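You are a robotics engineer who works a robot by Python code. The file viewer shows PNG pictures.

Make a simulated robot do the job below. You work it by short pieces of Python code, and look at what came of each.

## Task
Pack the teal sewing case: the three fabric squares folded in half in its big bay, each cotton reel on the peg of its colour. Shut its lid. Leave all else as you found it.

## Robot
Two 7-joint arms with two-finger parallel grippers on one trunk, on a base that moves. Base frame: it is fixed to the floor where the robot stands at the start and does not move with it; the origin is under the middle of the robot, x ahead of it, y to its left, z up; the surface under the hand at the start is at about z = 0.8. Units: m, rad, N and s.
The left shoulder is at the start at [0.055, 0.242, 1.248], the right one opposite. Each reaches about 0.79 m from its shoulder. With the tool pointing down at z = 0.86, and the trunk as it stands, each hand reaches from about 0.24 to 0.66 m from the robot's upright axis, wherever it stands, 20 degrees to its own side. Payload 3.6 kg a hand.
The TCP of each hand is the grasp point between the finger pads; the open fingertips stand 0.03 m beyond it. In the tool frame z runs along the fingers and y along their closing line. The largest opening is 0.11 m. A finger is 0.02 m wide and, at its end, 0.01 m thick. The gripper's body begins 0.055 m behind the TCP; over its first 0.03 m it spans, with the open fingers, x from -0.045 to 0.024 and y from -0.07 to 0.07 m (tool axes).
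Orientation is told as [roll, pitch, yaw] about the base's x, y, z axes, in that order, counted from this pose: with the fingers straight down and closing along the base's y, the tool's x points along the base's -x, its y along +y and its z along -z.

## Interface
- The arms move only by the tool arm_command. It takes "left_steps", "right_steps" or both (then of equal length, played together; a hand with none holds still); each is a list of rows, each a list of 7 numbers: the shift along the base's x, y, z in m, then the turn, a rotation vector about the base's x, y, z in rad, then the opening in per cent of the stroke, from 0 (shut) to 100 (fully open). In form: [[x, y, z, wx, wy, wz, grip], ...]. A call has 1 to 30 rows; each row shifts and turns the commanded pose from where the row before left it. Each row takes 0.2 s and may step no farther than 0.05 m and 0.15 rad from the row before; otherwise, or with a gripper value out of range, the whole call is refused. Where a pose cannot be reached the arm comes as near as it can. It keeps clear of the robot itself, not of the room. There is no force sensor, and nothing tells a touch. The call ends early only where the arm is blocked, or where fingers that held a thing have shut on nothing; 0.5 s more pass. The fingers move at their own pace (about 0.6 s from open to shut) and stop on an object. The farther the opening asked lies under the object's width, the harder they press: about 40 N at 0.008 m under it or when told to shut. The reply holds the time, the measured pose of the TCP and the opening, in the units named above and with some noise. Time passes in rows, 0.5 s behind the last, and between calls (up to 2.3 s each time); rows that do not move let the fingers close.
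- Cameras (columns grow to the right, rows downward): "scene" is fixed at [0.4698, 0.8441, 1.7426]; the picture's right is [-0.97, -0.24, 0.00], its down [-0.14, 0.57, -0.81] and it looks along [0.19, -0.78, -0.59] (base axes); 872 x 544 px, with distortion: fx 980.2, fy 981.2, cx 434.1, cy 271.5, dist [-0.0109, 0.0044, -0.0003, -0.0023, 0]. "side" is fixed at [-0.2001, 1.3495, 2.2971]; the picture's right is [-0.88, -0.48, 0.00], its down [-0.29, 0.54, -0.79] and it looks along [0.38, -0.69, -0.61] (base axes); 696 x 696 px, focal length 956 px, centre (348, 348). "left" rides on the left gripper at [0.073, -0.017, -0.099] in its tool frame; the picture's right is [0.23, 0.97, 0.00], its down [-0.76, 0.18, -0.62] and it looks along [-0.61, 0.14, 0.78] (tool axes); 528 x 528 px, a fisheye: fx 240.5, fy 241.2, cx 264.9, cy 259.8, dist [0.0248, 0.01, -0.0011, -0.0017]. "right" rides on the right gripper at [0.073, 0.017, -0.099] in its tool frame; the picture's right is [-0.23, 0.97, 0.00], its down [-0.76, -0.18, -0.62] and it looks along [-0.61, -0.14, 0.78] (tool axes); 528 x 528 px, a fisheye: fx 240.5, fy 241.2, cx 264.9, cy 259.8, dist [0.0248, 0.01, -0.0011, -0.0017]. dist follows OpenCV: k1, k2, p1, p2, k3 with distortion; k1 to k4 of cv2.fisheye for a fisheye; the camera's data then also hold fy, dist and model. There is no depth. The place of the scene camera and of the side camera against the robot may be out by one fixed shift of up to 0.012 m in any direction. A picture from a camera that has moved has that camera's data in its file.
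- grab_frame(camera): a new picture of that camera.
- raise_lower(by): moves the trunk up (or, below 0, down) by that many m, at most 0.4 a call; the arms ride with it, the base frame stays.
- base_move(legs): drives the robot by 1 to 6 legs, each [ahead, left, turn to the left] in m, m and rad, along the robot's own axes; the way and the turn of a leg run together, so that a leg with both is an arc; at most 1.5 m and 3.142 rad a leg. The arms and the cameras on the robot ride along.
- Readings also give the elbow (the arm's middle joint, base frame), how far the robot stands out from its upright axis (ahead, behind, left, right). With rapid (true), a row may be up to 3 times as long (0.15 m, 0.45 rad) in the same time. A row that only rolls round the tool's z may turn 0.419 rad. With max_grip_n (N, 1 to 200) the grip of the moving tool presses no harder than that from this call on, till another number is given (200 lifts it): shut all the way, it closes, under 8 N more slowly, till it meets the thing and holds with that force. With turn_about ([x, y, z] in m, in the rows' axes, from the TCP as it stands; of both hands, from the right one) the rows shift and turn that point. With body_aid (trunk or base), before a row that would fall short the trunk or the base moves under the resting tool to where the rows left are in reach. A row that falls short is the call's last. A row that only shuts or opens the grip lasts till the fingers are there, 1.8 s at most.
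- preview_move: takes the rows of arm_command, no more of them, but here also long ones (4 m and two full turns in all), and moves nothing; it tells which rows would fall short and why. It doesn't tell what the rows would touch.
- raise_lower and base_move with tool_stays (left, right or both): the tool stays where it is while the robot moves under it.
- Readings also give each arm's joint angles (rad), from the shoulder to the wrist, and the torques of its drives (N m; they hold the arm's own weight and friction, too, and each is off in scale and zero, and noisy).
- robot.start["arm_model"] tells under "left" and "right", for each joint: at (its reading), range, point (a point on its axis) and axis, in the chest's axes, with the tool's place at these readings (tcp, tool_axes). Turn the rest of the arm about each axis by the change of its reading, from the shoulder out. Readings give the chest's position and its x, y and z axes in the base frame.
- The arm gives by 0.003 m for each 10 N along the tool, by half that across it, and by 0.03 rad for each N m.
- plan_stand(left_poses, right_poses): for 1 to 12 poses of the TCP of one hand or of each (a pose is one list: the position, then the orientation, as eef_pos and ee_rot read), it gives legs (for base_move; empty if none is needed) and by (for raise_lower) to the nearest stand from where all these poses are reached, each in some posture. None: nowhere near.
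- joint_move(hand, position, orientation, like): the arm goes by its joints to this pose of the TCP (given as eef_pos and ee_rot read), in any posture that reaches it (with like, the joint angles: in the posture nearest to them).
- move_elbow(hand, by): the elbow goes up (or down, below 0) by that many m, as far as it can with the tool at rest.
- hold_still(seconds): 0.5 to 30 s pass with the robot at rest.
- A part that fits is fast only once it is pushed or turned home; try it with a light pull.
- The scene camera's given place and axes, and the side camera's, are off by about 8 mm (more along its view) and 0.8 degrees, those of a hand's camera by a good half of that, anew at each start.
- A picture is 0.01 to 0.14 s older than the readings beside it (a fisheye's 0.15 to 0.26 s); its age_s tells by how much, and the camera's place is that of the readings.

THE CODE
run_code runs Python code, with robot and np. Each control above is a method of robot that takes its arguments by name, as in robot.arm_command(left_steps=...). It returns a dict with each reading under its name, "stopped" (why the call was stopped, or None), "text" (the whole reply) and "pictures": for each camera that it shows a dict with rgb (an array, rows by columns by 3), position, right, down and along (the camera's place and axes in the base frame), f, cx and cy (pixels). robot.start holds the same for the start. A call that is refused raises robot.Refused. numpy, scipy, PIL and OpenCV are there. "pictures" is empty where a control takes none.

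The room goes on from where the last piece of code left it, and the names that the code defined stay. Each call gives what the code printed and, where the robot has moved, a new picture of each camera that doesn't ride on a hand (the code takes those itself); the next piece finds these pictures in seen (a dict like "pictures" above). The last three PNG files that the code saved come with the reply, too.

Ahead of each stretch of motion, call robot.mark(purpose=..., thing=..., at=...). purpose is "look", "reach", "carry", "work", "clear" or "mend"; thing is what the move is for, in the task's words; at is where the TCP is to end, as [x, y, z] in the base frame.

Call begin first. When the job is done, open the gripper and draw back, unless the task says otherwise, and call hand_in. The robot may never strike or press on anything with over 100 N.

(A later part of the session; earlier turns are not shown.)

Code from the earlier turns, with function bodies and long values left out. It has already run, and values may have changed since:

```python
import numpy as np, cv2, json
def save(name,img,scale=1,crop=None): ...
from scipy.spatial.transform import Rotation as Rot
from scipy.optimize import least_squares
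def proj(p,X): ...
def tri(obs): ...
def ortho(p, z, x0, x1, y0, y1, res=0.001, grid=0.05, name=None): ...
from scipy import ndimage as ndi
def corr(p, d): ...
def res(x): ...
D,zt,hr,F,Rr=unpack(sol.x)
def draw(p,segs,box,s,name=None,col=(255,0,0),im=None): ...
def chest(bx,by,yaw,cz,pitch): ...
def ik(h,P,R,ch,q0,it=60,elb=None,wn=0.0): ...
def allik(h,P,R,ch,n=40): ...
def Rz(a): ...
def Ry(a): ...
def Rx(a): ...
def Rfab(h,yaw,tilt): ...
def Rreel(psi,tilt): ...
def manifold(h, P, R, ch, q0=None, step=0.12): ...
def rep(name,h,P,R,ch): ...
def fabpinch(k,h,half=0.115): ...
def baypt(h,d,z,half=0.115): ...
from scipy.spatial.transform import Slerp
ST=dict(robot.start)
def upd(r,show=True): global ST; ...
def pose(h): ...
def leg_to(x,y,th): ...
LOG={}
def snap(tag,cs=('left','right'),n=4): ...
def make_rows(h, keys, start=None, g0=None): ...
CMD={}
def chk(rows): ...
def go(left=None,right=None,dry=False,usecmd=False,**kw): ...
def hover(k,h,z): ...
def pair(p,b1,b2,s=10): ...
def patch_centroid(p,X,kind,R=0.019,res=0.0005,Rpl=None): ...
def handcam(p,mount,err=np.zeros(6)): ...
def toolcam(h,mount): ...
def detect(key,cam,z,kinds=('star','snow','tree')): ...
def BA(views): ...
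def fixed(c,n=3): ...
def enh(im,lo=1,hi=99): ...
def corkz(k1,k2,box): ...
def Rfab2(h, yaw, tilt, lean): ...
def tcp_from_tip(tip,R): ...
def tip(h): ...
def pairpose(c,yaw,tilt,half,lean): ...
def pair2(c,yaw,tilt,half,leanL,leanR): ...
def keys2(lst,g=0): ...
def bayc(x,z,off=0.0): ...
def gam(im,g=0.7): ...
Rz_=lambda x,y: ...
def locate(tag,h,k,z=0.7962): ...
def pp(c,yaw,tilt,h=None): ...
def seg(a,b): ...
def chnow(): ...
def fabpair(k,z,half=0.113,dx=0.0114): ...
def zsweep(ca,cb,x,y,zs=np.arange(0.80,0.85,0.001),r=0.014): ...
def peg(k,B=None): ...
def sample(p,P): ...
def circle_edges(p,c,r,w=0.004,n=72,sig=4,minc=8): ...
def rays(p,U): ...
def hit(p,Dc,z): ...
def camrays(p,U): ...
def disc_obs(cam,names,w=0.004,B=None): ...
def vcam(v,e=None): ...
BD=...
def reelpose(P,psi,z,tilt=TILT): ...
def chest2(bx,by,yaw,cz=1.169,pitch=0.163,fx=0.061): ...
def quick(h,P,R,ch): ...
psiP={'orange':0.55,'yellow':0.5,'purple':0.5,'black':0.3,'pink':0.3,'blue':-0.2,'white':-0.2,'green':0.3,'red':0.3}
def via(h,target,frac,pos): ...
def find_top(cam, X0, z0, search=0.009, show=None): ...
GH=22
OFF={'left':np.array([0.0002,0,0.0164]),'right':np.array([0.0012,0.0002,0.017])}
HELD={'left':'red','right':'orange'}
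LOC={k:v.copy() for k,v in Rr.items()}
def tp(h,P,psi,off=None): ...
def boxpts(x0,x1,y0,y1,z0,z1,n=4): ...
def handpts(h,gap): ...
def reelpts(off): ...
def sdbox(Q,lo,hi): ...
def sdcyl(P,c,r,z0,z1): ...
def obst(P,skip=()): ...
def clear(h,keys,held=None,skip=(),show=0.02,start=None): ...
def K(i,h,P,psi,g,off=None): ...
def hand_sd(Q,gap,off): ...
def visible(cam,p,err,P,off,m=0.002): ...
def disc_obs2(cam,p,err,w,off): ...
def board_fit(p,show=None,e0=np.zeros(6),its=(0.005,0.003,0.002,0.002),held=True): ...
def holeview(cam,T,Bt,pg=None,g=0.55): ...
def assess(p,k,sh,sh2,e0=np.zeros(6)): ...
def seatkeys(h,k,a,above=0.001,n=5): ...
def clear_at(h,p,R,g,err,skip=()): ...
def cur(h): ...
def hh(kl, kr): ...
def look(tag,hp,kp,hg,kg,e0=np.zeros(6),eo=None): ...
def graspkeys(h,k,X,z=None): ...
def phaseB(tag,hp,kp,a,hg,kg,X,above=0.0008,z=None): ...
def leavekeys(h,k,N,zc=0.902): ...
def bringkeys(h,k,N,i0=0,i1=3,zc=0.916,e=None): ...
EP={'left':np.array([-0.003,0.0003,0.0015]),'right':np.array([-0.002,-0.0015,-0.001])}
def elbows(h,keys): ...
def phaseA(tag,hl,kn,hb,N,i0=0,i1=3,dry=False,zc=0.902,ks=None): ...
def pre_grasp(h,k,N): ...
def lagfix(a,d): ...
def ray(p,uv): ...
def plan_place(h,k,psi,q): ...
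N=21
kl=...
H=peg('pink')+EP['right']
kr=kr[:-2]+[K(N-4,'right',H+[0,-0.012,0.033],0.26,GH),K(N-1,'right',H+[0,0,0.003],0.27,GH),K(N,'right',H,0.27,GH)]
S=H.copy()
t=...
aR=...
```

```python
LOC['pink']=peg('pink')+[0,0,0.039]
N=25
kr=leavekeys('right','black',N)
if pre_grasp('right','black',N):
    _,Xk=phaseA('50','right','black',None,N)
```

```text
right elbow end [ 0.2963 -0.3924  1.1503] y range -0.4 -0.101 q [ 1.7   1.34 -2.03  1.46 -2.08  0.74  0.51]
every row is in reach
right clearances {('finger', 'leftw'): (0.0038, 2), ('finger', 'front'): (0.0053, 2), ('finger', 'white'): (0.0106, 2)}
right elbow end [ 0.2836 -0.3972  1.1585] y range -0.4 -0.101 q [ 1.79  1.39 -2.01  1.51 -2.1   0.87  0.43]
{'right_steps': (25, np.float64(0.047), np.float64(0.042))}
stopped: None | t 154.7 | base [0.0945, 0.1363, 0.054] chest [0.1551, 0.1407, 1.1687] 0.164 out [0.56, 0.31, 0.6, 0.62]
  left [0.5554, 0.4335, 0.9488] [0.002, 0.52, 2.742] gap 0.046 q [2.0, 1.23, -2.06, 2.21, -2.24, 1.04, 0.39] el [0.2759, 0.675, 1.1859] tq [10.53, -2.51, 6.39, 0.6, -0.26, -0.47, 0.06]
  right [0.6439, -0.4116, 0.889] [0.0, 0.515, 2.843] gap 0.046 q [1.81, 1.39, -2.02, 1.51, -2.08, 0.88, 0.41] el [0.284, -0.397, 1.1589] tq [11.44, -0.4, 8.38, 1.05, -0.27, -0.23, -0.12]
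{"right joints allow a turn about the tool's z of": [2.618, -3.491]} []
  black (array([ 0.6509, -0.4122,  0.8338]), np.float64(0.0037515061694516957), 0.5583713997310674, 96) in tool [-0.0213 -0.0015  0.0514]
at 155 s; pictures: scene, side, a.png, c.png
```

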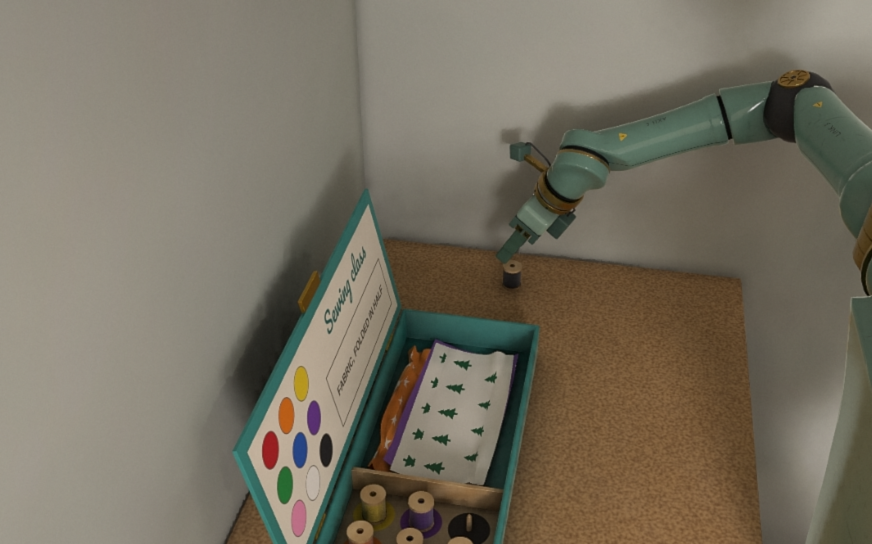

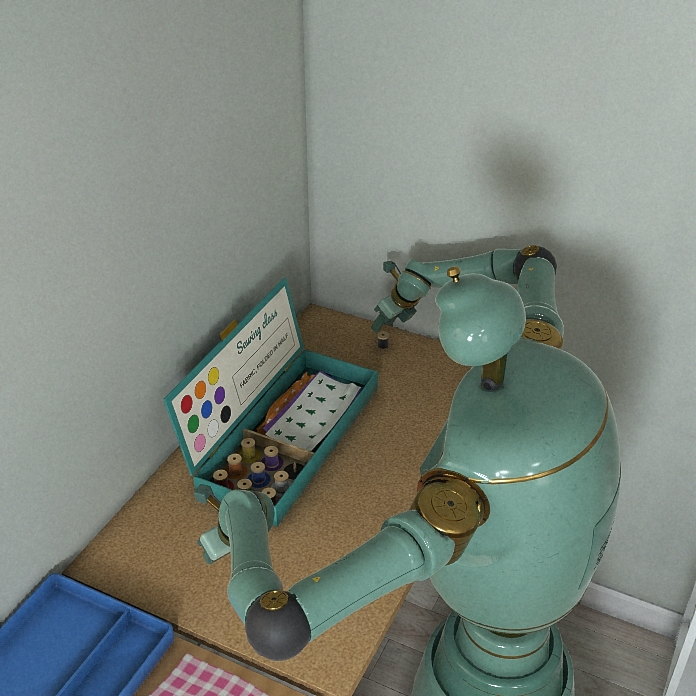

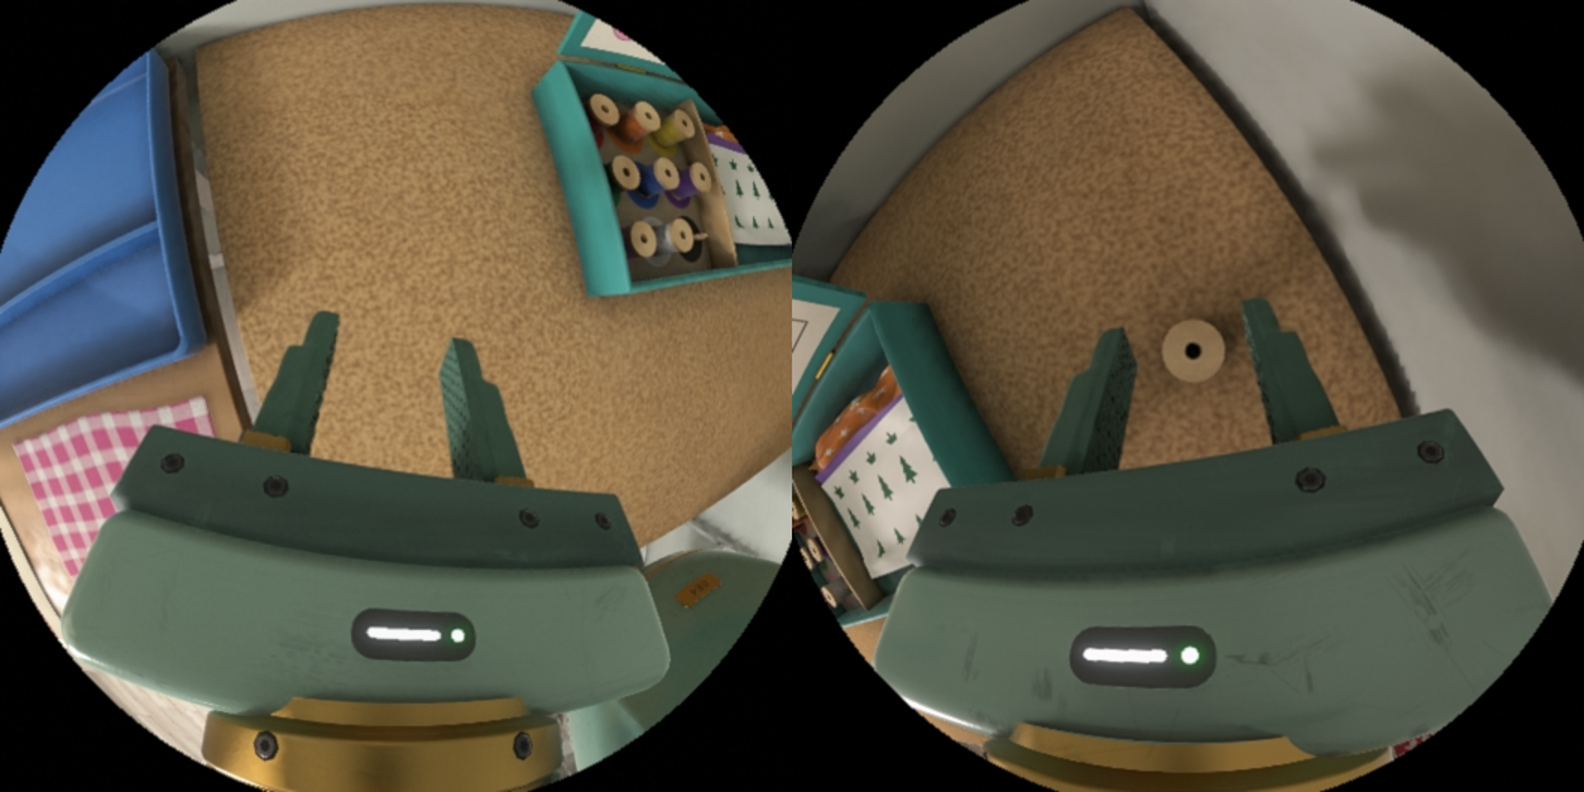

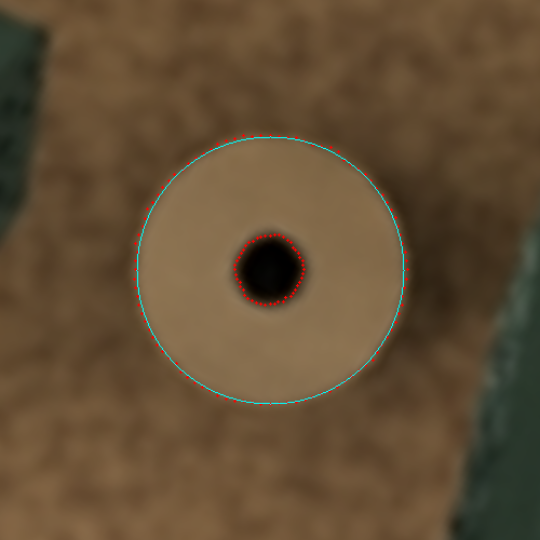

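```python
phaseB('51',None,None,None,'right','black',Xk+[0,-0.0004,0],z=0.834)
gap=ST['right_finger_gap'];print('gap',gap,OFF['right'])
psiP['black']=0.2;N=21;EP['right']=np.array([-0.001,-0.0016,-0.001])
H=peg('black')+EP['right'];H[2]=0.876
kr=bringkeys('right','black',N,0,3)[:-2]+[K(N-4,'right',H+[0,-0.012,0.033],0.185,GH),K(N-1,'right',H+[0,0,0.003],0.2,GH),K(N,'right',H,0.2,GH)]
S=H.copy();S[2]=0.841
t=robot.preview_move(right_steps=make_rows('right',kr+[K(N+5,'right',S,0.2,GH)],start=CMD['right']))['text'];print(t)
if t=='every row is in reach' and 0.026<gap<0.031:
    aR,_=phaseA('52',None,None,'right',N,ks={'left':None,'right':kr})
```

```text
right clearances {}
{'right_steps': (7, np.float64(0.0126), np.float64(0.0))}
stopped: None | t 157.3 | base [0.0945, 0.1363, 0.054] chest [0.1549, 0.1408, 1.1687] 0.164 out [0.55, 0.31, 0.6, 0.62]
  left [0.5552, 0.4336, 0.9488] [0.002, 0.52, 2.742] gap 0.046 q [2.0, 1.23, -2.06, 2.21, -2.24, 1.04, 0.39] el [0.2749, 0.6752, 1.186] tq [10.81, -2.06, 6.56, 0.72, -0.37, -0.47, 0.05]
  right [0.6421, -0.4105, 0.8515] [-0.002, 0.522, 2.838] gap 0.0286 q [1.7, 1.35, -2.02, 1.47, -2.09, 0.75, 0.52] el [0.2951, -0.3929, 1.1501] tq [11.54, 0.76, 6.52, 0.26, -0.21, -0.03, -0.2]
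{"right joints allow a turn about the tool's z of": [2.443, -3.665]} []
  black (array([ 0.6503, -0.4132,  0.8349]), np.float64(0.0038592274416999212), 0.4763881158572161, 89) in tool [-0.0008  0.0002  0.0187]
gap 0.0286 [-0.0008  0.0002  0.0187]
every row is in reach
right clearances {('reel', 'div'): (0.017, 21), ('reel', 'front'): (0.018, 19)}
right elbow end [ 0.481  -0.2057  1.1526] y range -0.401 -0.206 q [ 1.72  0.48 -1.92  1.95 -2.66  1.39  1.14]
{'right_steps': (21, np.float64(0.0454), np.float64(0.04))}
stopped: None | t 161.8 | base [0.0945, 0.1363, 0.054] chest [0.1549, 0.1409, 1.1695] 0.164 out [0.54, 0.31, 0.6, 0.43]
  left [0.5555, 0.4337, 0.9488] [0.002, 0.52, 2.742] gap 0.046 q [2.0, 1.23, -2.06, 2.21, -2.24, 1.03, 0.39] el [0.276, 0.6742, 1.187] tq [10.86, -2.02, 6.39, 0.61, -0.31, -0.53, 0.08]
  right [0.611, 0.0838, 0.8936] [0.005, 0.52, -2.944] gap 0.0286 q [1.72, 0.48, -1.91, 1.95, -2.67, 1.41, 1.14] el [0.481, -0.2051, 1.152] tq [17.27, 0.43, 8.12, 1.45, -0.55, -0.08, -0.1]
{"right joints allow a turn about the tool's z of": [2.094, -4.887]} []
 err [0.0008 0.0011 0.0024 0.0056 0.001  0.0024] {'red': 65, 'orange': 70, 'yellow': 67, 'green': 57, 'blue': 67, 'purple': 65, 'pink': 27, 'white': 21, 'black': 10} med 0.4 inl 453
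  black top [0.6202 0.0865 0.8794] slip [-0.  0.] bottom [0.6202 0.0866 0.8404] peg-bottom [-0.0006  0.0007] peg-top [-0.0006  0.0008]
at 162 s; pictures: scene, side, a.png, c.png
```

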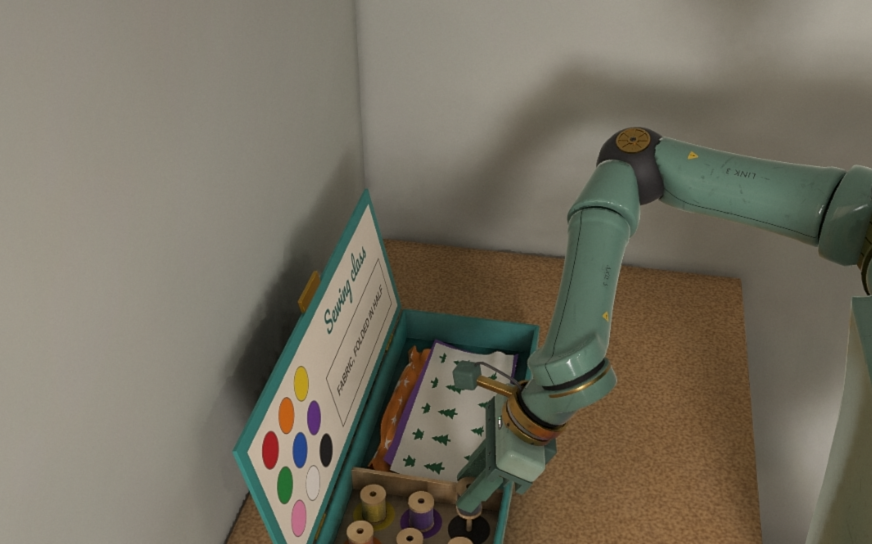

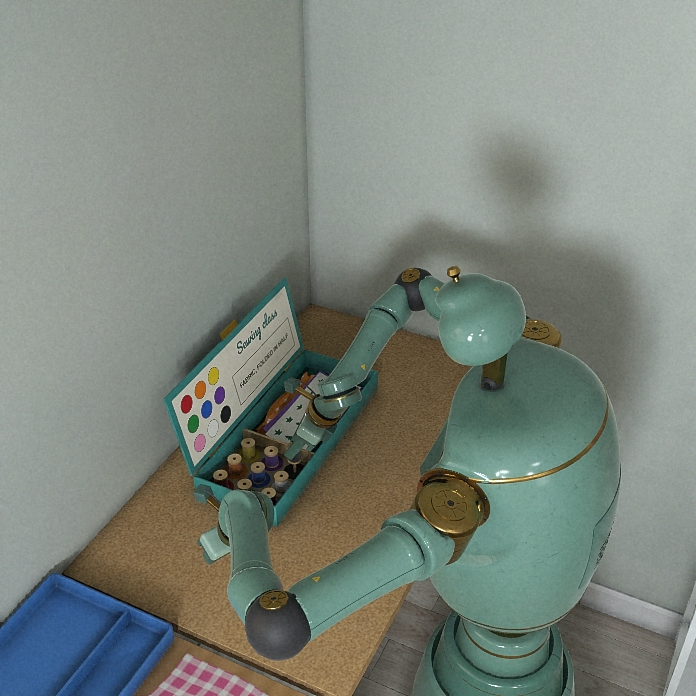

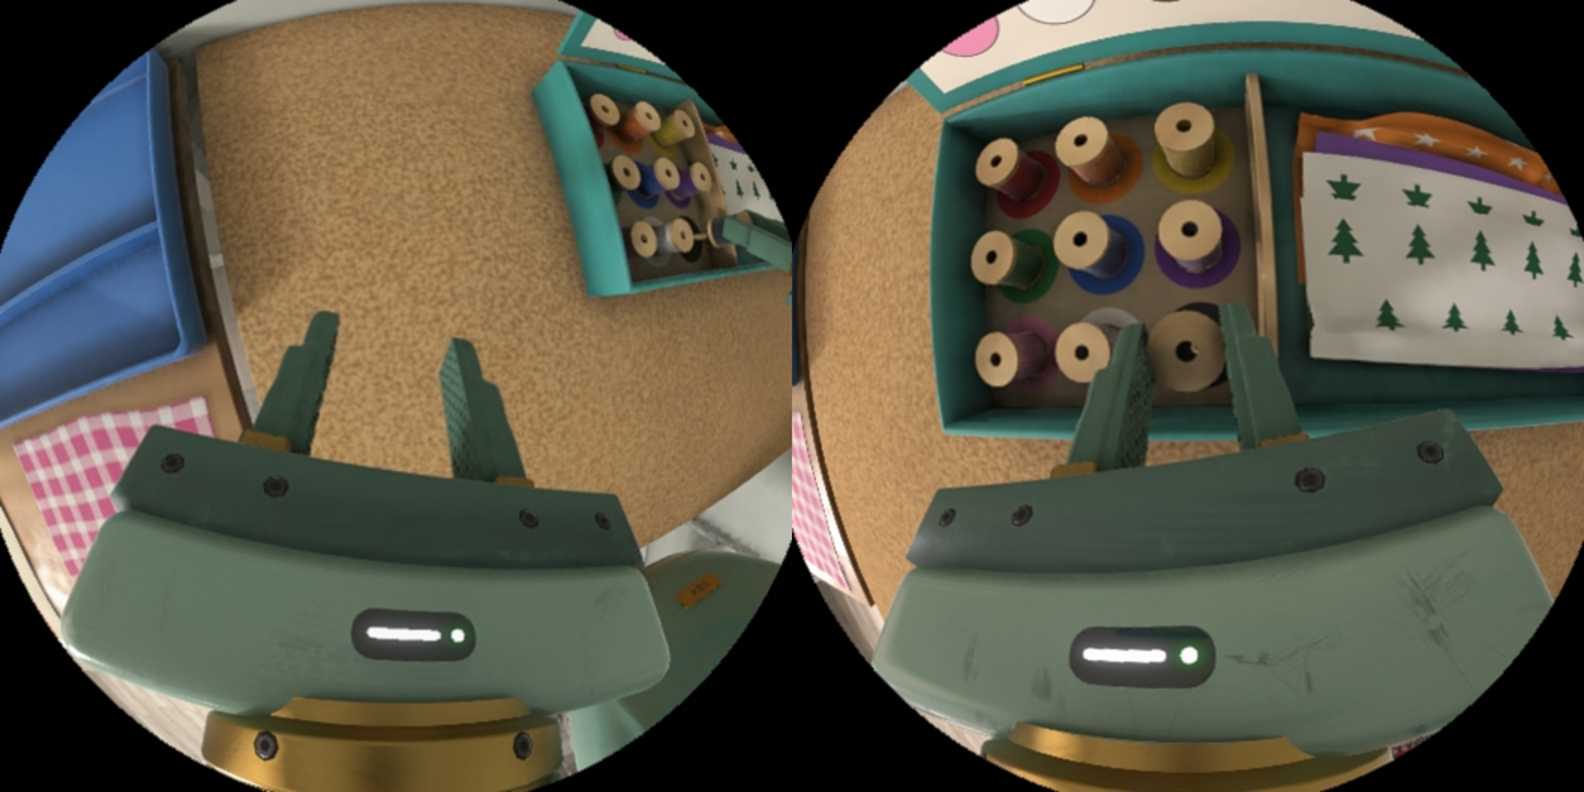

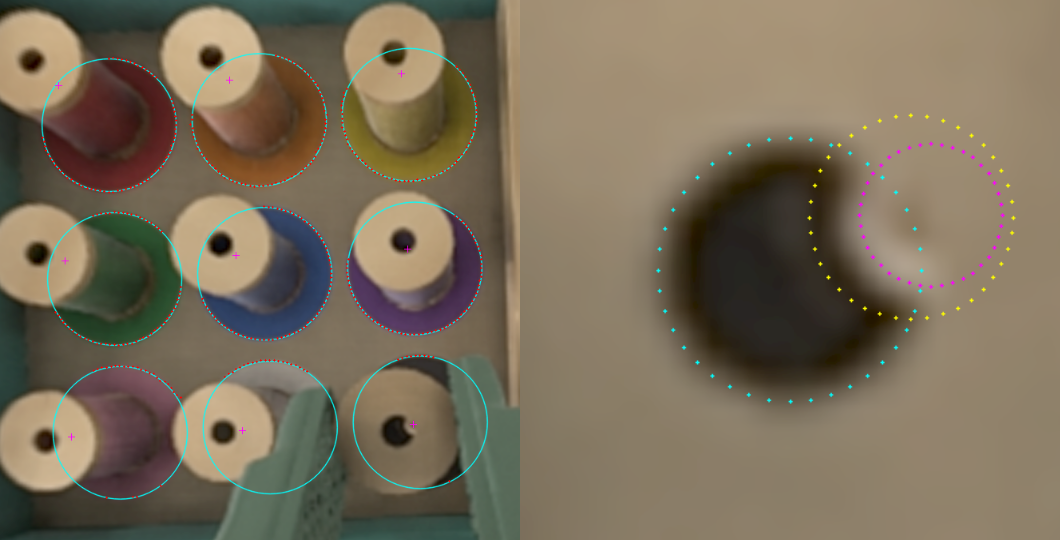

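```python
bR=phaseB('53','right','black',lagfix(aR,np.array([-0.0004,0.0002,-0.001])),None,None,None,above=0.0008)
```

```text
{('finger', 'front'): 0.0068, ('finger', 'div'): 0.0061}
{'right_steps': (5, np.float64(0.0121), np.float64(0.0))}
stopped: None | t 163.4 | base [0.0944, 0.1363, 0.054] chest [0.1547, 0.1409, 1.1696] 0.163 out [0.54, 0.31, 0.6, 0.42]
  left [0.5553, 0.4336, 0.9488] [0.002, 0.52, 2.742] gap 0.046 q [2.0, 1.23, -2.06, 2.21, -2.24, 1.03, 0.39] el [0.276, 0.6742, 1.187] tq [10.25, -2.33, 6.37, 0.54, -0.29, -0.48, 0.06]
  right [0.6109, 0.0851, 0.8574] [0.007, 0.52, -2.944] gap 0.0286 q [1.64, 0.46, -1.93, 1.9, -2.74, 1.37, 1.17] el [0.4811, -0.199, 1.128] tq [17.38, 0.55, 7.24, 1.75, -0.46, 0.02, -0.16]
{"right joints allow a turn about the tool's z of": [1.92, -4.887]} []
 err [ 0.0005  0.0006  0.0002  0.0094 -0.0002  0.0043] {'red': 65, 'orange': 70, 'yellow': 57, 'green': 52, 'blue': 67, 'purple': 64, 'pink': 30, 'white': 25, 'black': 33} med 0.3 inl 469
  black top [0.6198 0.0874 0.841 ] slip [-0.0001  0.0001] bottom [0.6199 0.0875 0.802 ] peg-bottom [-0.0002 -0.0002] peg-top [-0.0002 -0.0001]
at 163 s; pictures: scene, side, a.png, c.png
```

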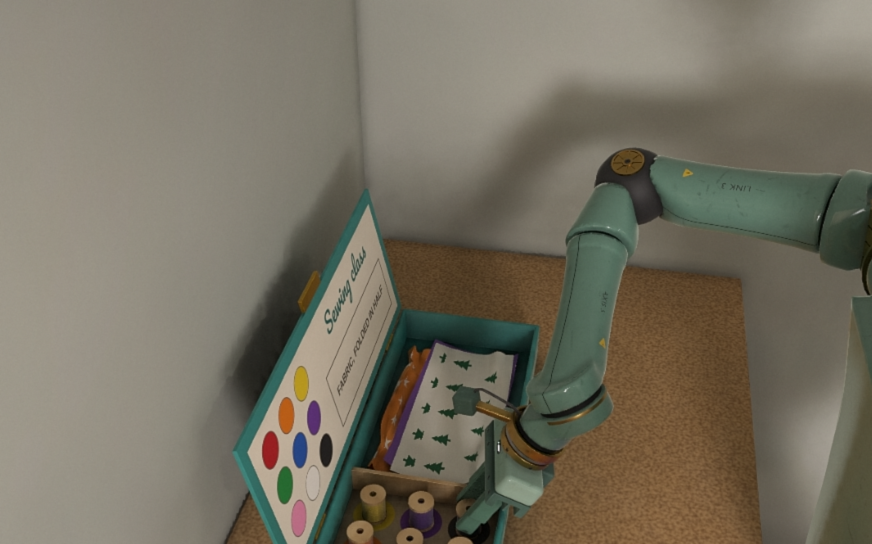

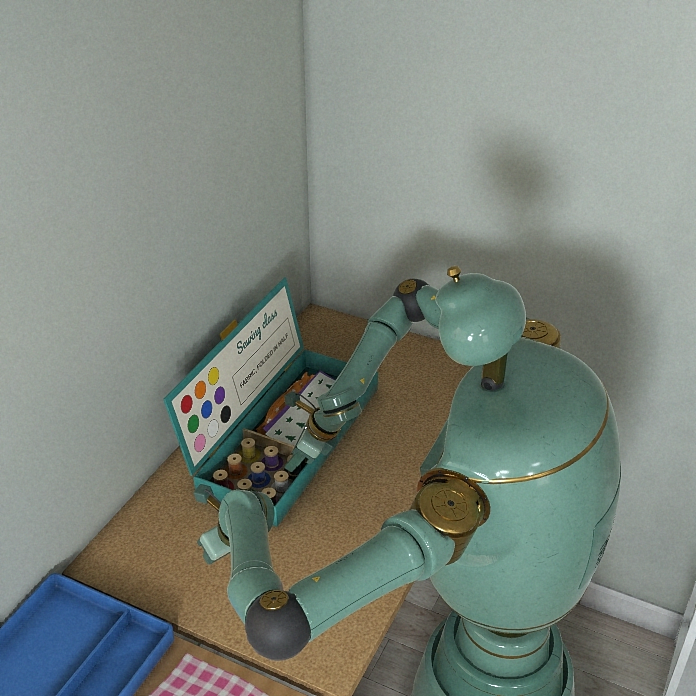

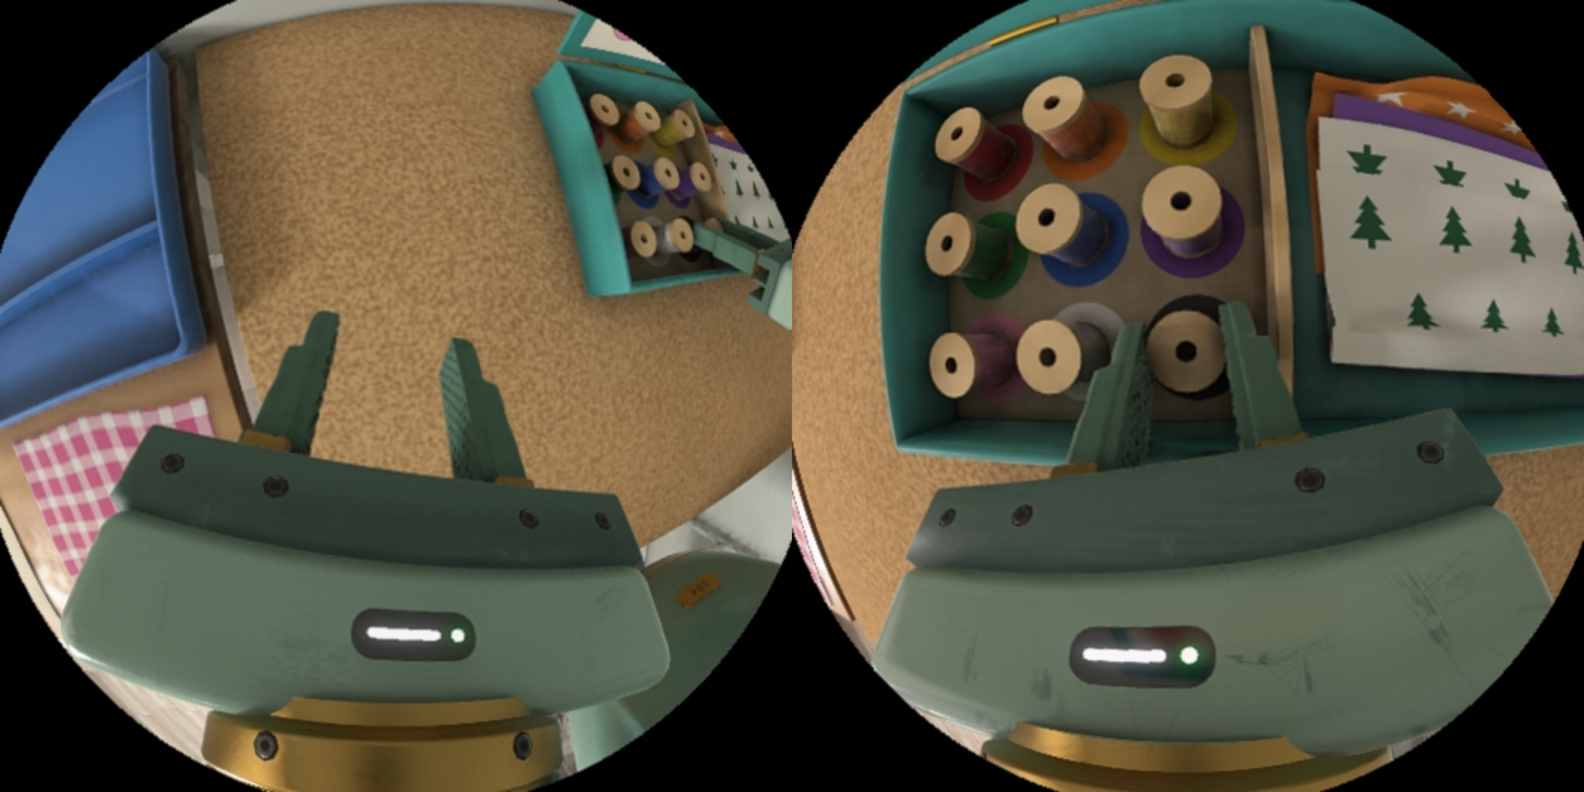

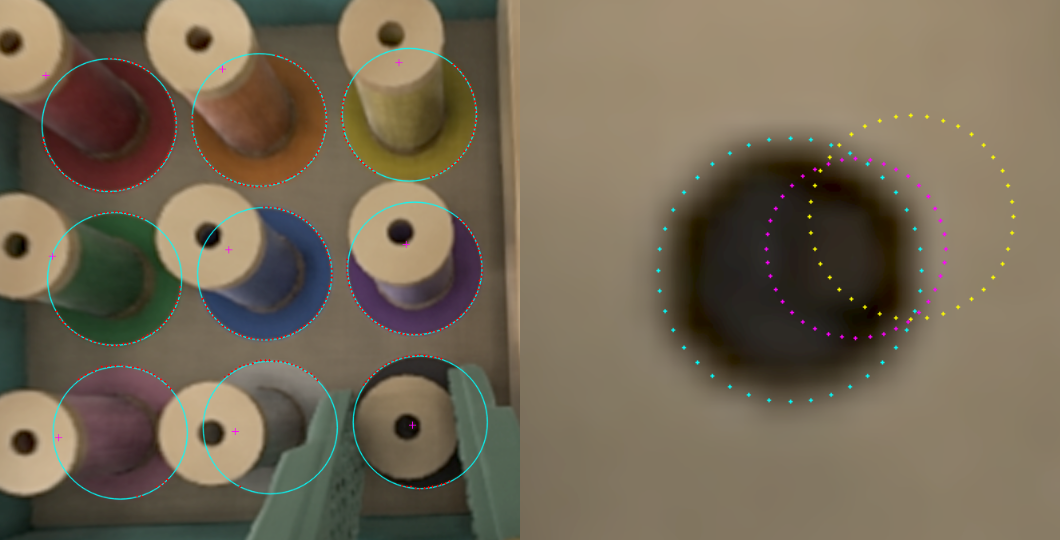

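```python
LOC['black']=peg('black')+[0,0,0.039]
CAMS={}
sv=dict(HELD);svL={k:v.copy() for k,v in LOC.items()}
for tag,h in(('33','left'),('33','right'),('34','left'),('35','right'),('36','right'),('37','left'),('38','left'),('39','right'),('40','right'),('41','left'),('42','left'),('43','right'),('44','right'),('46','left'),('48','right'),('52','right')):
    print(tag,h,end='');CAMS[tag,h]=board_fit(LOG[tag,h],e0=np.r_[-EP[h],0,0,0])[1]
B2W=lambda u,v,z:np.r_[BD[:2],0]+Rz(BD[3])@np.array([u,v,z])
W2B=lambda P:(np.array(P)-np.r_[BD[:2],0])@Rz(BD[3])
obsA=[];obsB=[];tiles=[]
for key,c in CAMS.items():
    us=proj(c,[B2W(0.104,v,0.858) for v in np.linspace(-0.03,0.07,30)])
    m=np.zeros((528,528),np.uint8);cv2.polylines(m,[us.astype(np.int32)],False,1,13)
    f=c['rgb'].astype(float);br=(f[...,0]>f[...,2]*2.3+5)&(f[...,1]>f[...,0]*0.68)&(f[...,0]>=f[...,1])&(m>0)
    lab,n=ndi.label(br)
    if n==0: continue
    s=ndi.sum(br,lab,range(1,n+1));i=np.argmax(s)+1
    if s.max()<25: continue
    yy,xx=np.nonzero(lab==i);Pn=np.c_[xx,yy].astype(float);mu=Pn.mean(0);d=np.linalg.svd(Pn-mu)[2][0];d*=np.sign(d[0]);t=(Pn-mu)@d
    a,b=mu+d*t.min(),mu+d*t.max();obsA.append((c,a));obsB.append((c,b));print(key,a.round(1),b.round(1),int(s.max()))
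XA=tri(obsA);XB=tri(obsB);print(W2B(XA[0]),XA[1]);print(W2B(XB[0]),XB[1])
```

```text
33 left err [ 0.0033  0.0003 -0.002   0.0002  0.002  -0.0014] {'red': 14, 'orange': 17, 'yellow': 37, 'green': 23, 'blue': 15} med 0.49 inl 111
33 right err [ 0.0023  0.0012  0.0022  0.005  -0.0014  0.0035] {'red': 39, 'orange': 46, 'yellow': 37, 'green': 44, 'blue': 46, 'purple': 37, 'pink': 19, 'white': 71, 'black': 62} med 0.68 inl 382
34 left err [ 0.003  -0.0008 -0.0015  0.0061  0.0021  0.0015] {'red': 31, 'orange': 22, 'yellow': 36, 'green': 18, 'blue': 4} med 0.29 inl 117
35 right err [ 0.0018  0.0014  0.0017  0.012  -0.0032  0.0042] {'red': 35, 'orange': 8, 'yellow': 24, 'green': 15, 'blue': 28, 'pink': 9} med 0.38 inl 120
36 right err [ 0.0021  0.0025  0.0009  0.0115 -0.0025  0.0024] {'red': 40, 'orange': 30, 'yellow': 25, 'green': 24, 'blue': 18} med 0.27 inl 142
37 left err [ 0.0046 -0.     -0.0002  0.0039  0.0159 -0.0069] {'red': 66, 'orange': 66, 'yellow': 57, 'green': 15, 'blue': 18, 'purple': 41, 'pink': 24, 'white': 15} med 0.45 inl 305
38 left err [ 0.0034 -0.0001 -0.0013  0.0064  0.0111 -0.0007] {'red': 65, 'orange': 68, 'yellow': 53, 'green': 31, 'blue': 23, 'purple': 36, 'pink': 18} med 0.34 inl 298
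39 right err [0.0035 0.0011 0.005  0.0072 0.0041 0.0041] {'red': 55, 'orange': 32, 'yellow': 11, 'green': 60, 'blue': 13, 'purple': 30, 'pink': 43} med 0.53 inl 244
40 right err [0.0025 0.0022 0.0009 0.0108 0.0007 0.0034] {'red': 48, 'orange': 37, 'yellow': 33, 'green': 54, 'blue': 22, 'purple': 19, 'pink': 36} med 0.31 inl 250
41 left err [ 0.0037 -0.0004 -0.0013  0.0092  0.0119  0.0008] {'red': 64, 'orange': 66, 'yellow': 67, 'green': 31, 'blue': 18, 'purple': 28, 'pink': 12, 'white': 27, 'black': 12} med 0.44 inl 327
42 left err [ 0.0034 -0.0007 -0.0017  0.0105  0.0089  0.0006] {'red': 65, 'orange': 63, 'yellow': 66, 'green': 32, 'blue': 33, 'purple': 33, 'pink': 6, 'white': 24, 'black': 29} med 0.28 inl 355
43 right err [ 0.0019  0.0006  0.0054  0.0112  0.0012 -0.0033] {'red': 56, 'orange': 67, 'yellow': 65, 'green': 55, 'blue': 33, 'purple': 10, 'pink': 59, 'white': 14, 'black': 26} med 0.45 inl 383
44 right err [ 0.0019  0.0021  0.0014  0.0097 -0.0002  0.0036] {'red': 51, 'orange': 68, 'yellow': 63, 'green': 48, 'blue': 40, 'purple': 31, 'pink': 55, 'white': 23, 'black': 20} med 0.32 inl 400
46 left err [ 0.0023 -0.0006 -0.0013  0.0031  0.0037 -0.0001] {'red': 70, 'orange': 68, 'yellow': 68, 'green': 65, 'blue': 66, 'purple': 67, 'pink': 37, 'white': 20, 'black': 52} med 0.38 inl 513
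48 right err [0.0006 0.0016 0.0008 0.0072 0.0011 0.0047] {'red': 69, 'orange': 68, 'yellow': 70, 'green': 66, 'blue': 66, 'purple': 69, 'pink': 13, 'white': 28, 'black': 96} med 0.36 inl 549
52 right err [0.0008 0.0011 0.0024 0.0056 0.001  0.0024] {'red': 65, 'orange': 70, 'yellow': 67, 'green': 57, 'blue': 67, 'purple': 65, 'pink': 27, 'white': 21, 'black': 10} med 0.4 inl 453
('33', 'left') [315.1 201.8] [354.9 225.2] 106
('34', 'left') [335.1 194.8] [354.  206.1] 32
('35', 'right') [242.2 155.3] [294.2 170.4] 113
('37', 'left') [346.3 130.6] [384.3 156.6] 115
('38', 'left') [373.5 111.3] [415.7 144.2] 94
('39', 'right') [165.8 148. ] [210.  154.9] 133
('40', 'right') [136.  127.9] [187.  132.6] 88
('41', 'left') [207.   95.2] [257.   93.7] 78
('42', 'left') [231.  66.] [262.  66.] 32
('43', 'right') [188.  78.] [232.1  80.8] 103
('44', 'right') [168.   45.7] [217.   44.7] 59
('46', 'left') [230.1  31.3] [275.1  35.2] 93
('48', 'right') [306.   27.6] [352.1  31.2] 82
('52', 'right') [155.9  53.5] [191.2  43.7] 85
[0.1009 0.0304 0.8549] [[2.3, 0.4], [2.6, 1.5], [2.0, 0.5], [3.5, 1.8], [2.5, 2.4], [0.7, -0.1], [1.0, 0.9], [1.4, 0.1], [-28.1, 2.5], [1.3, -0.0], [1.4, 0.6], [1.6, -0.3], [2.4, -0.3], [0.1, -0.5]]
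[ 0.103  -0.0019  0.8507] [[-2.1, -3.9], [24.3, 14.4], [-1.7, -2.5], [-2.5, -2.0], [-4.2, -1.6], [-1.7, -2.3], [0.2, -0.5], [-2.3, 0.3], [-2.6, 1.9], [-2.0, 0.1], [1.5, 2.6], [-2.5, 0.7], [-2.5, 1.0], [1.7, 0.5]]
at 163 s; pictures: none, as the robot has not moved
```

```python
def line_res(x,obs):
    o=[]
    for c,u in obs:
        d=ray(c,u)@Rz(BD[3]);p=W2B(c['position']);n=np.array([d[2],-d[0]]);n/=np.linalg.norm(n);o.append((x-p[[0,2]])@n)
    return np.array(o)
so=least_squares(lambda x:line_res(x,obsA+obsB)/0.0005,[0.101,0.854],loss='cauchy',x_scale=0.001);print('pin u,z',so.x,so.fun.round(1));HP=so.x
# label discs
def blob(c,col):
    f=c['rgb'].astype(float);R_,G_,B_=f[...,0],f[...,1],f[...,2]
    m={'pink':(R_>G_*1.3)&(B_>G_*1.08)&(R_>150),'black':(f.max(2)<70)&(np.ptp(f,axis=2)<14)&(f.min(2)>15),'green':(G_>R_*1.8)&(G_>B_*1.5),'blue':(B_>R_*2.2)&(B_>G_*1.4),'purple':(B_>G_*1.9)&(R_>G_*1.4)}[col]
    m[int(c['lim']):]=0
    lab,n=ndi.label(ndi.binary_opening(m,iterations=2))
    if n==0: return None
    s=ndi.sum(m,lab,range(1,n+1));i=np.argmax(s)+1;M=(lab==i).astype(np.uint8)
    ct=max(cv2.findContours(M,cv2.RETR_EXTERNAL,cv2.CHAIN_APPROX_NONE)[0],key=len)[:,0].astype(float)
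    ok=(np.hypot(ct[:,0]-265,ct[:,1]-260)<262)&(ct.min(1)>3)&(ct.max(1)<524)
    return ct[ok] if s.max()>500 and ok.mean()>0.7 else None
LD=[]
for key,cols in((('33','left'),('pink','green','black','blue')),(('34','left'),('pink','black')),(('35','right'),('pink','black','blue')),(('36','right'),('pink','black')),(('37','left'),('pink','black')),(('39','right'),('pink','black','purple','blue')),(('40','right'),('black',)),(('41','left'),('pink','black')),(('43','right'),('pink','black'))):
    c=dict(CAMS[key],lim=290 if key[0] in('33','34') else 200)
    for col in cols:
        e=blob(c,col)
        if e is not None: LD.append((W2B(c['position']),rays(c,e[::3])@Rz(BD[3]),col,key))
print([(k,c) for _,_,c,k in LD])
GI={'pink':(0,1),'black':(0,-1),'green':(1,1),'blue':(1,0),'purple':(1,-1)}
def lres(x):
    th,off,r0,dr,v0,dv,rad=x;er=np.array([-np.cos(th),0,np.sin(th)]);n=np.array([-np.sin(th),0,-np.cos(th)]);O=np.array([HP[0],0,HP[1]])+off*n;o=[]
    for p,d,col,k in LD:
        P=p+d*(((O-p)@n)/(d@n))[:,None];i,j=GI[col];o.append(np.hypot((P-O)@er-r0-i*dr,P[:,1]-v0-j*dv)-rad)
    return np.concatenate(o)/0.0005
so=least_squares(lres,[1.78,0,0.05,0.05,0,0.05,0.02],loss='cauchy',x_scale=[0.01]+[0.001]*6);print('lid angle',np.degrees(so.x[0]),so.x.round(4),np.median(np.abs(so.fun)));LX=so.x
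```

```text
pin u,z [0.1009 0.8546] [-1.1 -0.  -0.1 -0.5  0.8 -0.4  1.   0.4  1.3  0.   1.1 -0.4 -0.4 -0.5
 -1.   0.3 -0.1 -0.7  0.6 -0.2  1.2  0.3  1.2  0.1  1.7 -0.6 -0.3 -0.9]
[(('33', 'left'), 'pink'), (('33', 'left'), 'green'), (('33', 'left'), 'black'), (('33', 'left'), 'blue'), (('34', 'left'), 'pink'), (('34', 'left'), 'black'), (('35', 'right'), 'pink'), (('35', 'right'), 'black'), (('36', 'right'), 'pink'), (('36', 'right'), 'black'), (('37', 'left'), 'pink'), (('37', 'left'), 'black'), (('39', 'right'), 'pink'), (('39', 'right'), 'black'), (('40', 'right'), 'black'), (('41', 'left'), 'pink'), (('41', 'left'), 'black'), (('43', 'right'), 'black')]
lid angle 101.89492796600133 [ 1.7784 -0.0008  0.0478  0.0509 -0.0065  0.051   0.0184] 0.6899467663361719
at 163 s; pictures: none, as the robot has not moved
```

```python
TH0=1.7784;VC=-0.152;CP=np.array([0,0,0.022])
def lidpt(th,r,v,n=0.0): return B2W(HP[0]-r*np.cos(th)+n*np.sin(th),v,HP[1]+r*np.sin(th)+n*np.cos(th))
def lidsegs(th,vc=VC,L=0.2,T=0.218,w=0.03,t=0.005):
    S=[]
    for r0,r1,v0,v1 in((0,L,-0.3985,0.0945),(L,T,vc-w,vc+w)):
        for n in(0,t):
            c=[lidpt(th,r0,v0,n),lidpt(th,r1,v0,n),lidpt(th,r1,v1,n),lidpt(th,r0,v1,n)];S+=[(c[i],c[(i+1)%4]) for i in range(4)]
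    return S
ps_,pd_=snap('54',('scene','side'),n=8);cs=corr(ps_,D['scene']);cd=corr(pd_,D['side'])
a=draw(cs,lidsegs(TH0),np.array((220,170,420,470)),3.2);b=draw(cd,lidsegs(TH0),np.array((150,270,320,490)),4.37)
save('a.png',np.hstack([a[:960],b[:960]]))
def lidpose(th,tau,rc=0.219,e=np.zeros(3),back=0.0,vc=VC):
    R=Rreel(BD[3],tau);return lidpt(th,rc,vc,0.0025)+e-R@(CP+[0,0,back]),R
for t0,t1 in((1.0,0.3),(1.0,0.6),(0.8,0.8),(0.8,0.45),(1.2,0.45),(0.65,0.45)):
    q=np.array(ST['right_joint angles']);p0,R0_=CMD['right'];p1,R1=lidpose(TH0,t0);out=[]
    sl=Slerp([0,1],Rot.from_matrix([R0_,R1]))
    for s in np.linspace(0,1,15): q,e,el=ik('right',p0+(p1-p0)*s+[-0.08*s*(1-s),0,0.1*s*(1-s)],sl(s).as_matrix(),chnow(),q)
    print(t0,t1,'start',q.round(2),round(e,4),el)
    for s in np.linspace(0,1,21):
        q,e,el=ik('right',*lidpose(TH0*(1-s),t0+(t1-t0)*s),chnow(),q)
        if s in(0.5,1.0): print('    ',s,q.round(2),round(e,4),el)
```

```text
1.0 0.3 start [ 1.9   0.57 -1.77  1.52 -2.7   1.17  0.97] 0.0 [ 0.4682 -0.23    1.2069]
     0.5 [ 2.04  0.77 -1.83  2.12 -2.52  1.56  1.  ] 0.0 [ 0.4299 -0.2853  1.2321]
     1.0 [ 1.73  0.75 -1.94  2.13 -2.51  1.46  1.11] 0.0 [ 0.4422 -0.2798  1.1546]
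1.0 0.6 start [ 1.9   0.57 -1.77  1.52 -2.7   1.17  0.97] 0.0 [ 0.4682 -0.23    1.2069]
     0.5 [ 2.02  0.79 -1.87  2.22 -2.75  1.57  1.13] 0.0 [ 0.428  -0.29    1.2253]
     1.0 [ 2.12  0.43 -2.54  2.27 -2.84  1.19  1.92] 0.0095 [ 0.4693 -0.2015  1.254 ]
0.8 0.8 start [ 1.94  0.51 -1.74  1.36 -2.4   1.24  0.7 ] 0.0 [ 0.4739 -0.2118  1.2198]
     0.5 [ 2.03  0.79 -1.87  2.22 -2.74  1.57  1.13] 0.0 [ 0.4279 -0.2896  1.227 ]
     1.0 [ 2.14  0.32 -2.51  2.26 -2.84  1.33  1.95] 0.0773 [ 0.4766 -0.1669  1.2632]
0.8 0.45 start [ 1.94  0.51 -1.74  1.36 -2.4   1.24  0.7 ] 0.0 [ 0.4739 -0.2118  1.2198]
     0.5 [ 2.04  0.77 -1.82  2.1  -2.48  1.55  0.98] 0.0 [ 0.4304 -0.2841  1.2335]
     1.0 [ 1.72  0.76 -2.    2.22 -2.76  1.48  1.25] 0.0 [ 0.4402 -0.2824  1.1513]
1.2 0.45 start [ 2.31  0.31 -2.54  1.61 -2.84  0.85  1.92] 0.0061 [ 0.4558 -0.1652  1.3122]
     0.5 [ 2.57  0.45 -2.55  2.23 -2.55  1.01  1.8 ] 0.0 [ 0.403  -0.2084  1.3649]
     1.0 [ 2.17  0.44 -2.54  2.22 -2.58  1.01  1.81] 0.0 [ 0.4643 -0.2044  1.2658]
0.65 0.45 start [ 1.96  0.44 -1.73  1.2  -2.21  1.33  0.49] 0.0 [ 0.4796 -0.1911  1.2276]
     0.5 [ 2.05  0.75 -1.81  2.05 -2.38  1.56  0.92] 0.0 [ 0.4324 -0.2803  1.2368]
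     1.0 [ 1.73  0.76 -2.    2.22 -2.76  1.48  1.26] 0.0 [ 0.4405 -0.282   1.1523]
at 163 s; pictures: a.png
```

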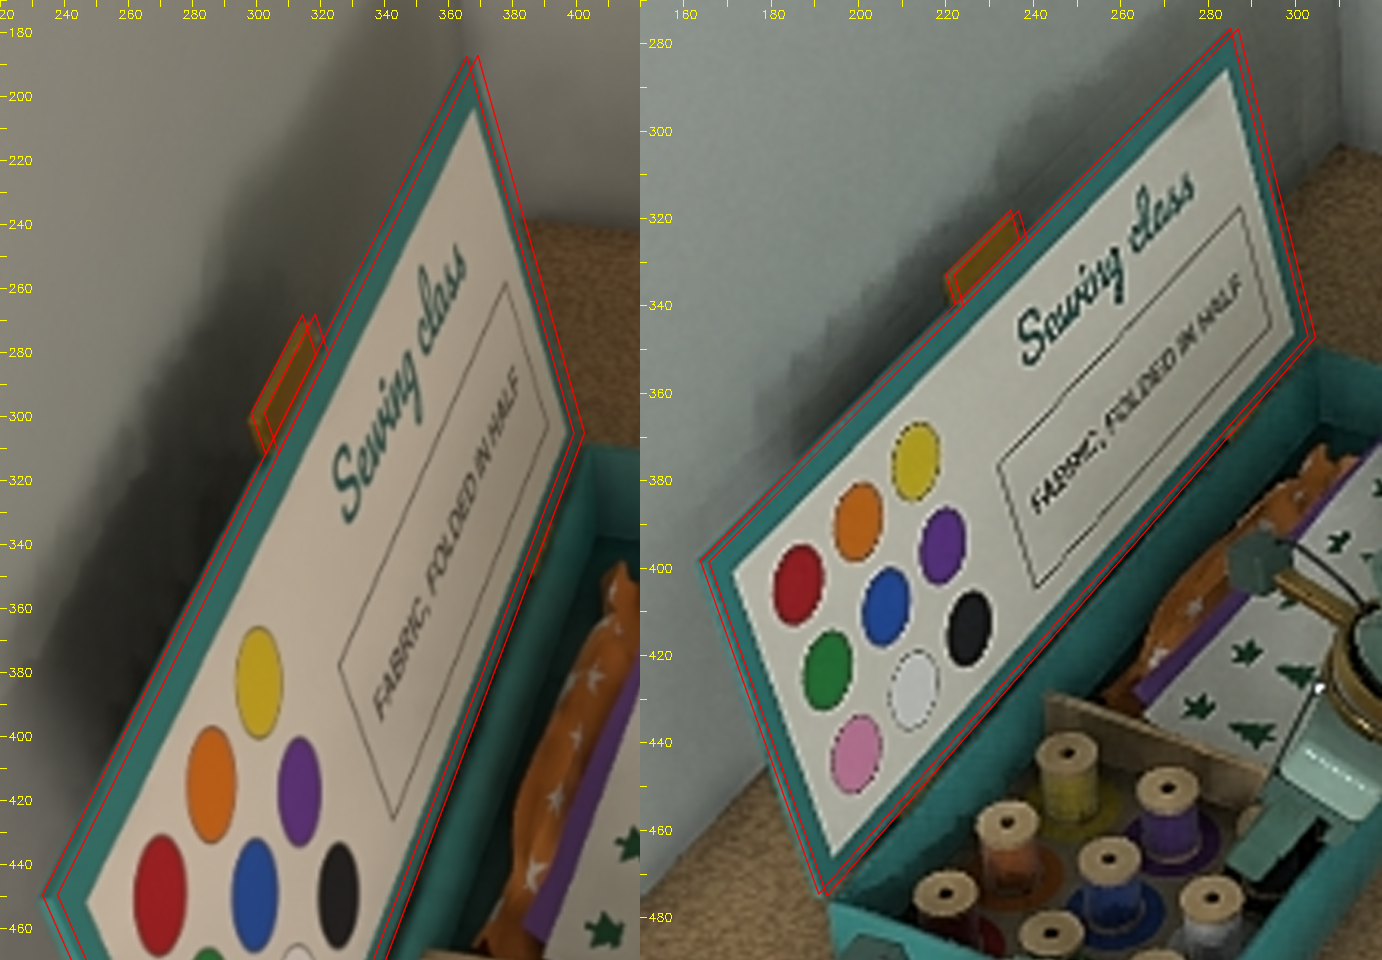

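```python
tags=['0','11','12','13','14','16','19','20','21','25','26','27','28','54']
T=[]
for t in tags:
    c=corr(LOG[t,'scene'],D['scene']);v=gam(ortho(c,0.812,0.56,0.80,-0.27,0.07,res=0.0009,grid=0),0.8).copy();cv2.putText(v,t,(5,20),cv2.FONT_HERSHEY_SIMPLEX,0.7,(255,255,0),2);T.append(v)
T+=[T[0]*0]*(16-len(T))
save('a.png',np.vstack([np.hstack(T[i:i+4]) for i in range(0,16,4)]))
save('b.png',gam(ortho(CAMS['33','right'],0.815,0.57,0.79,-0.26,0.06,res=0.00025,grid=0.02),0.85))
```

```text
at 163 s; pictures: a.png, b.png
```

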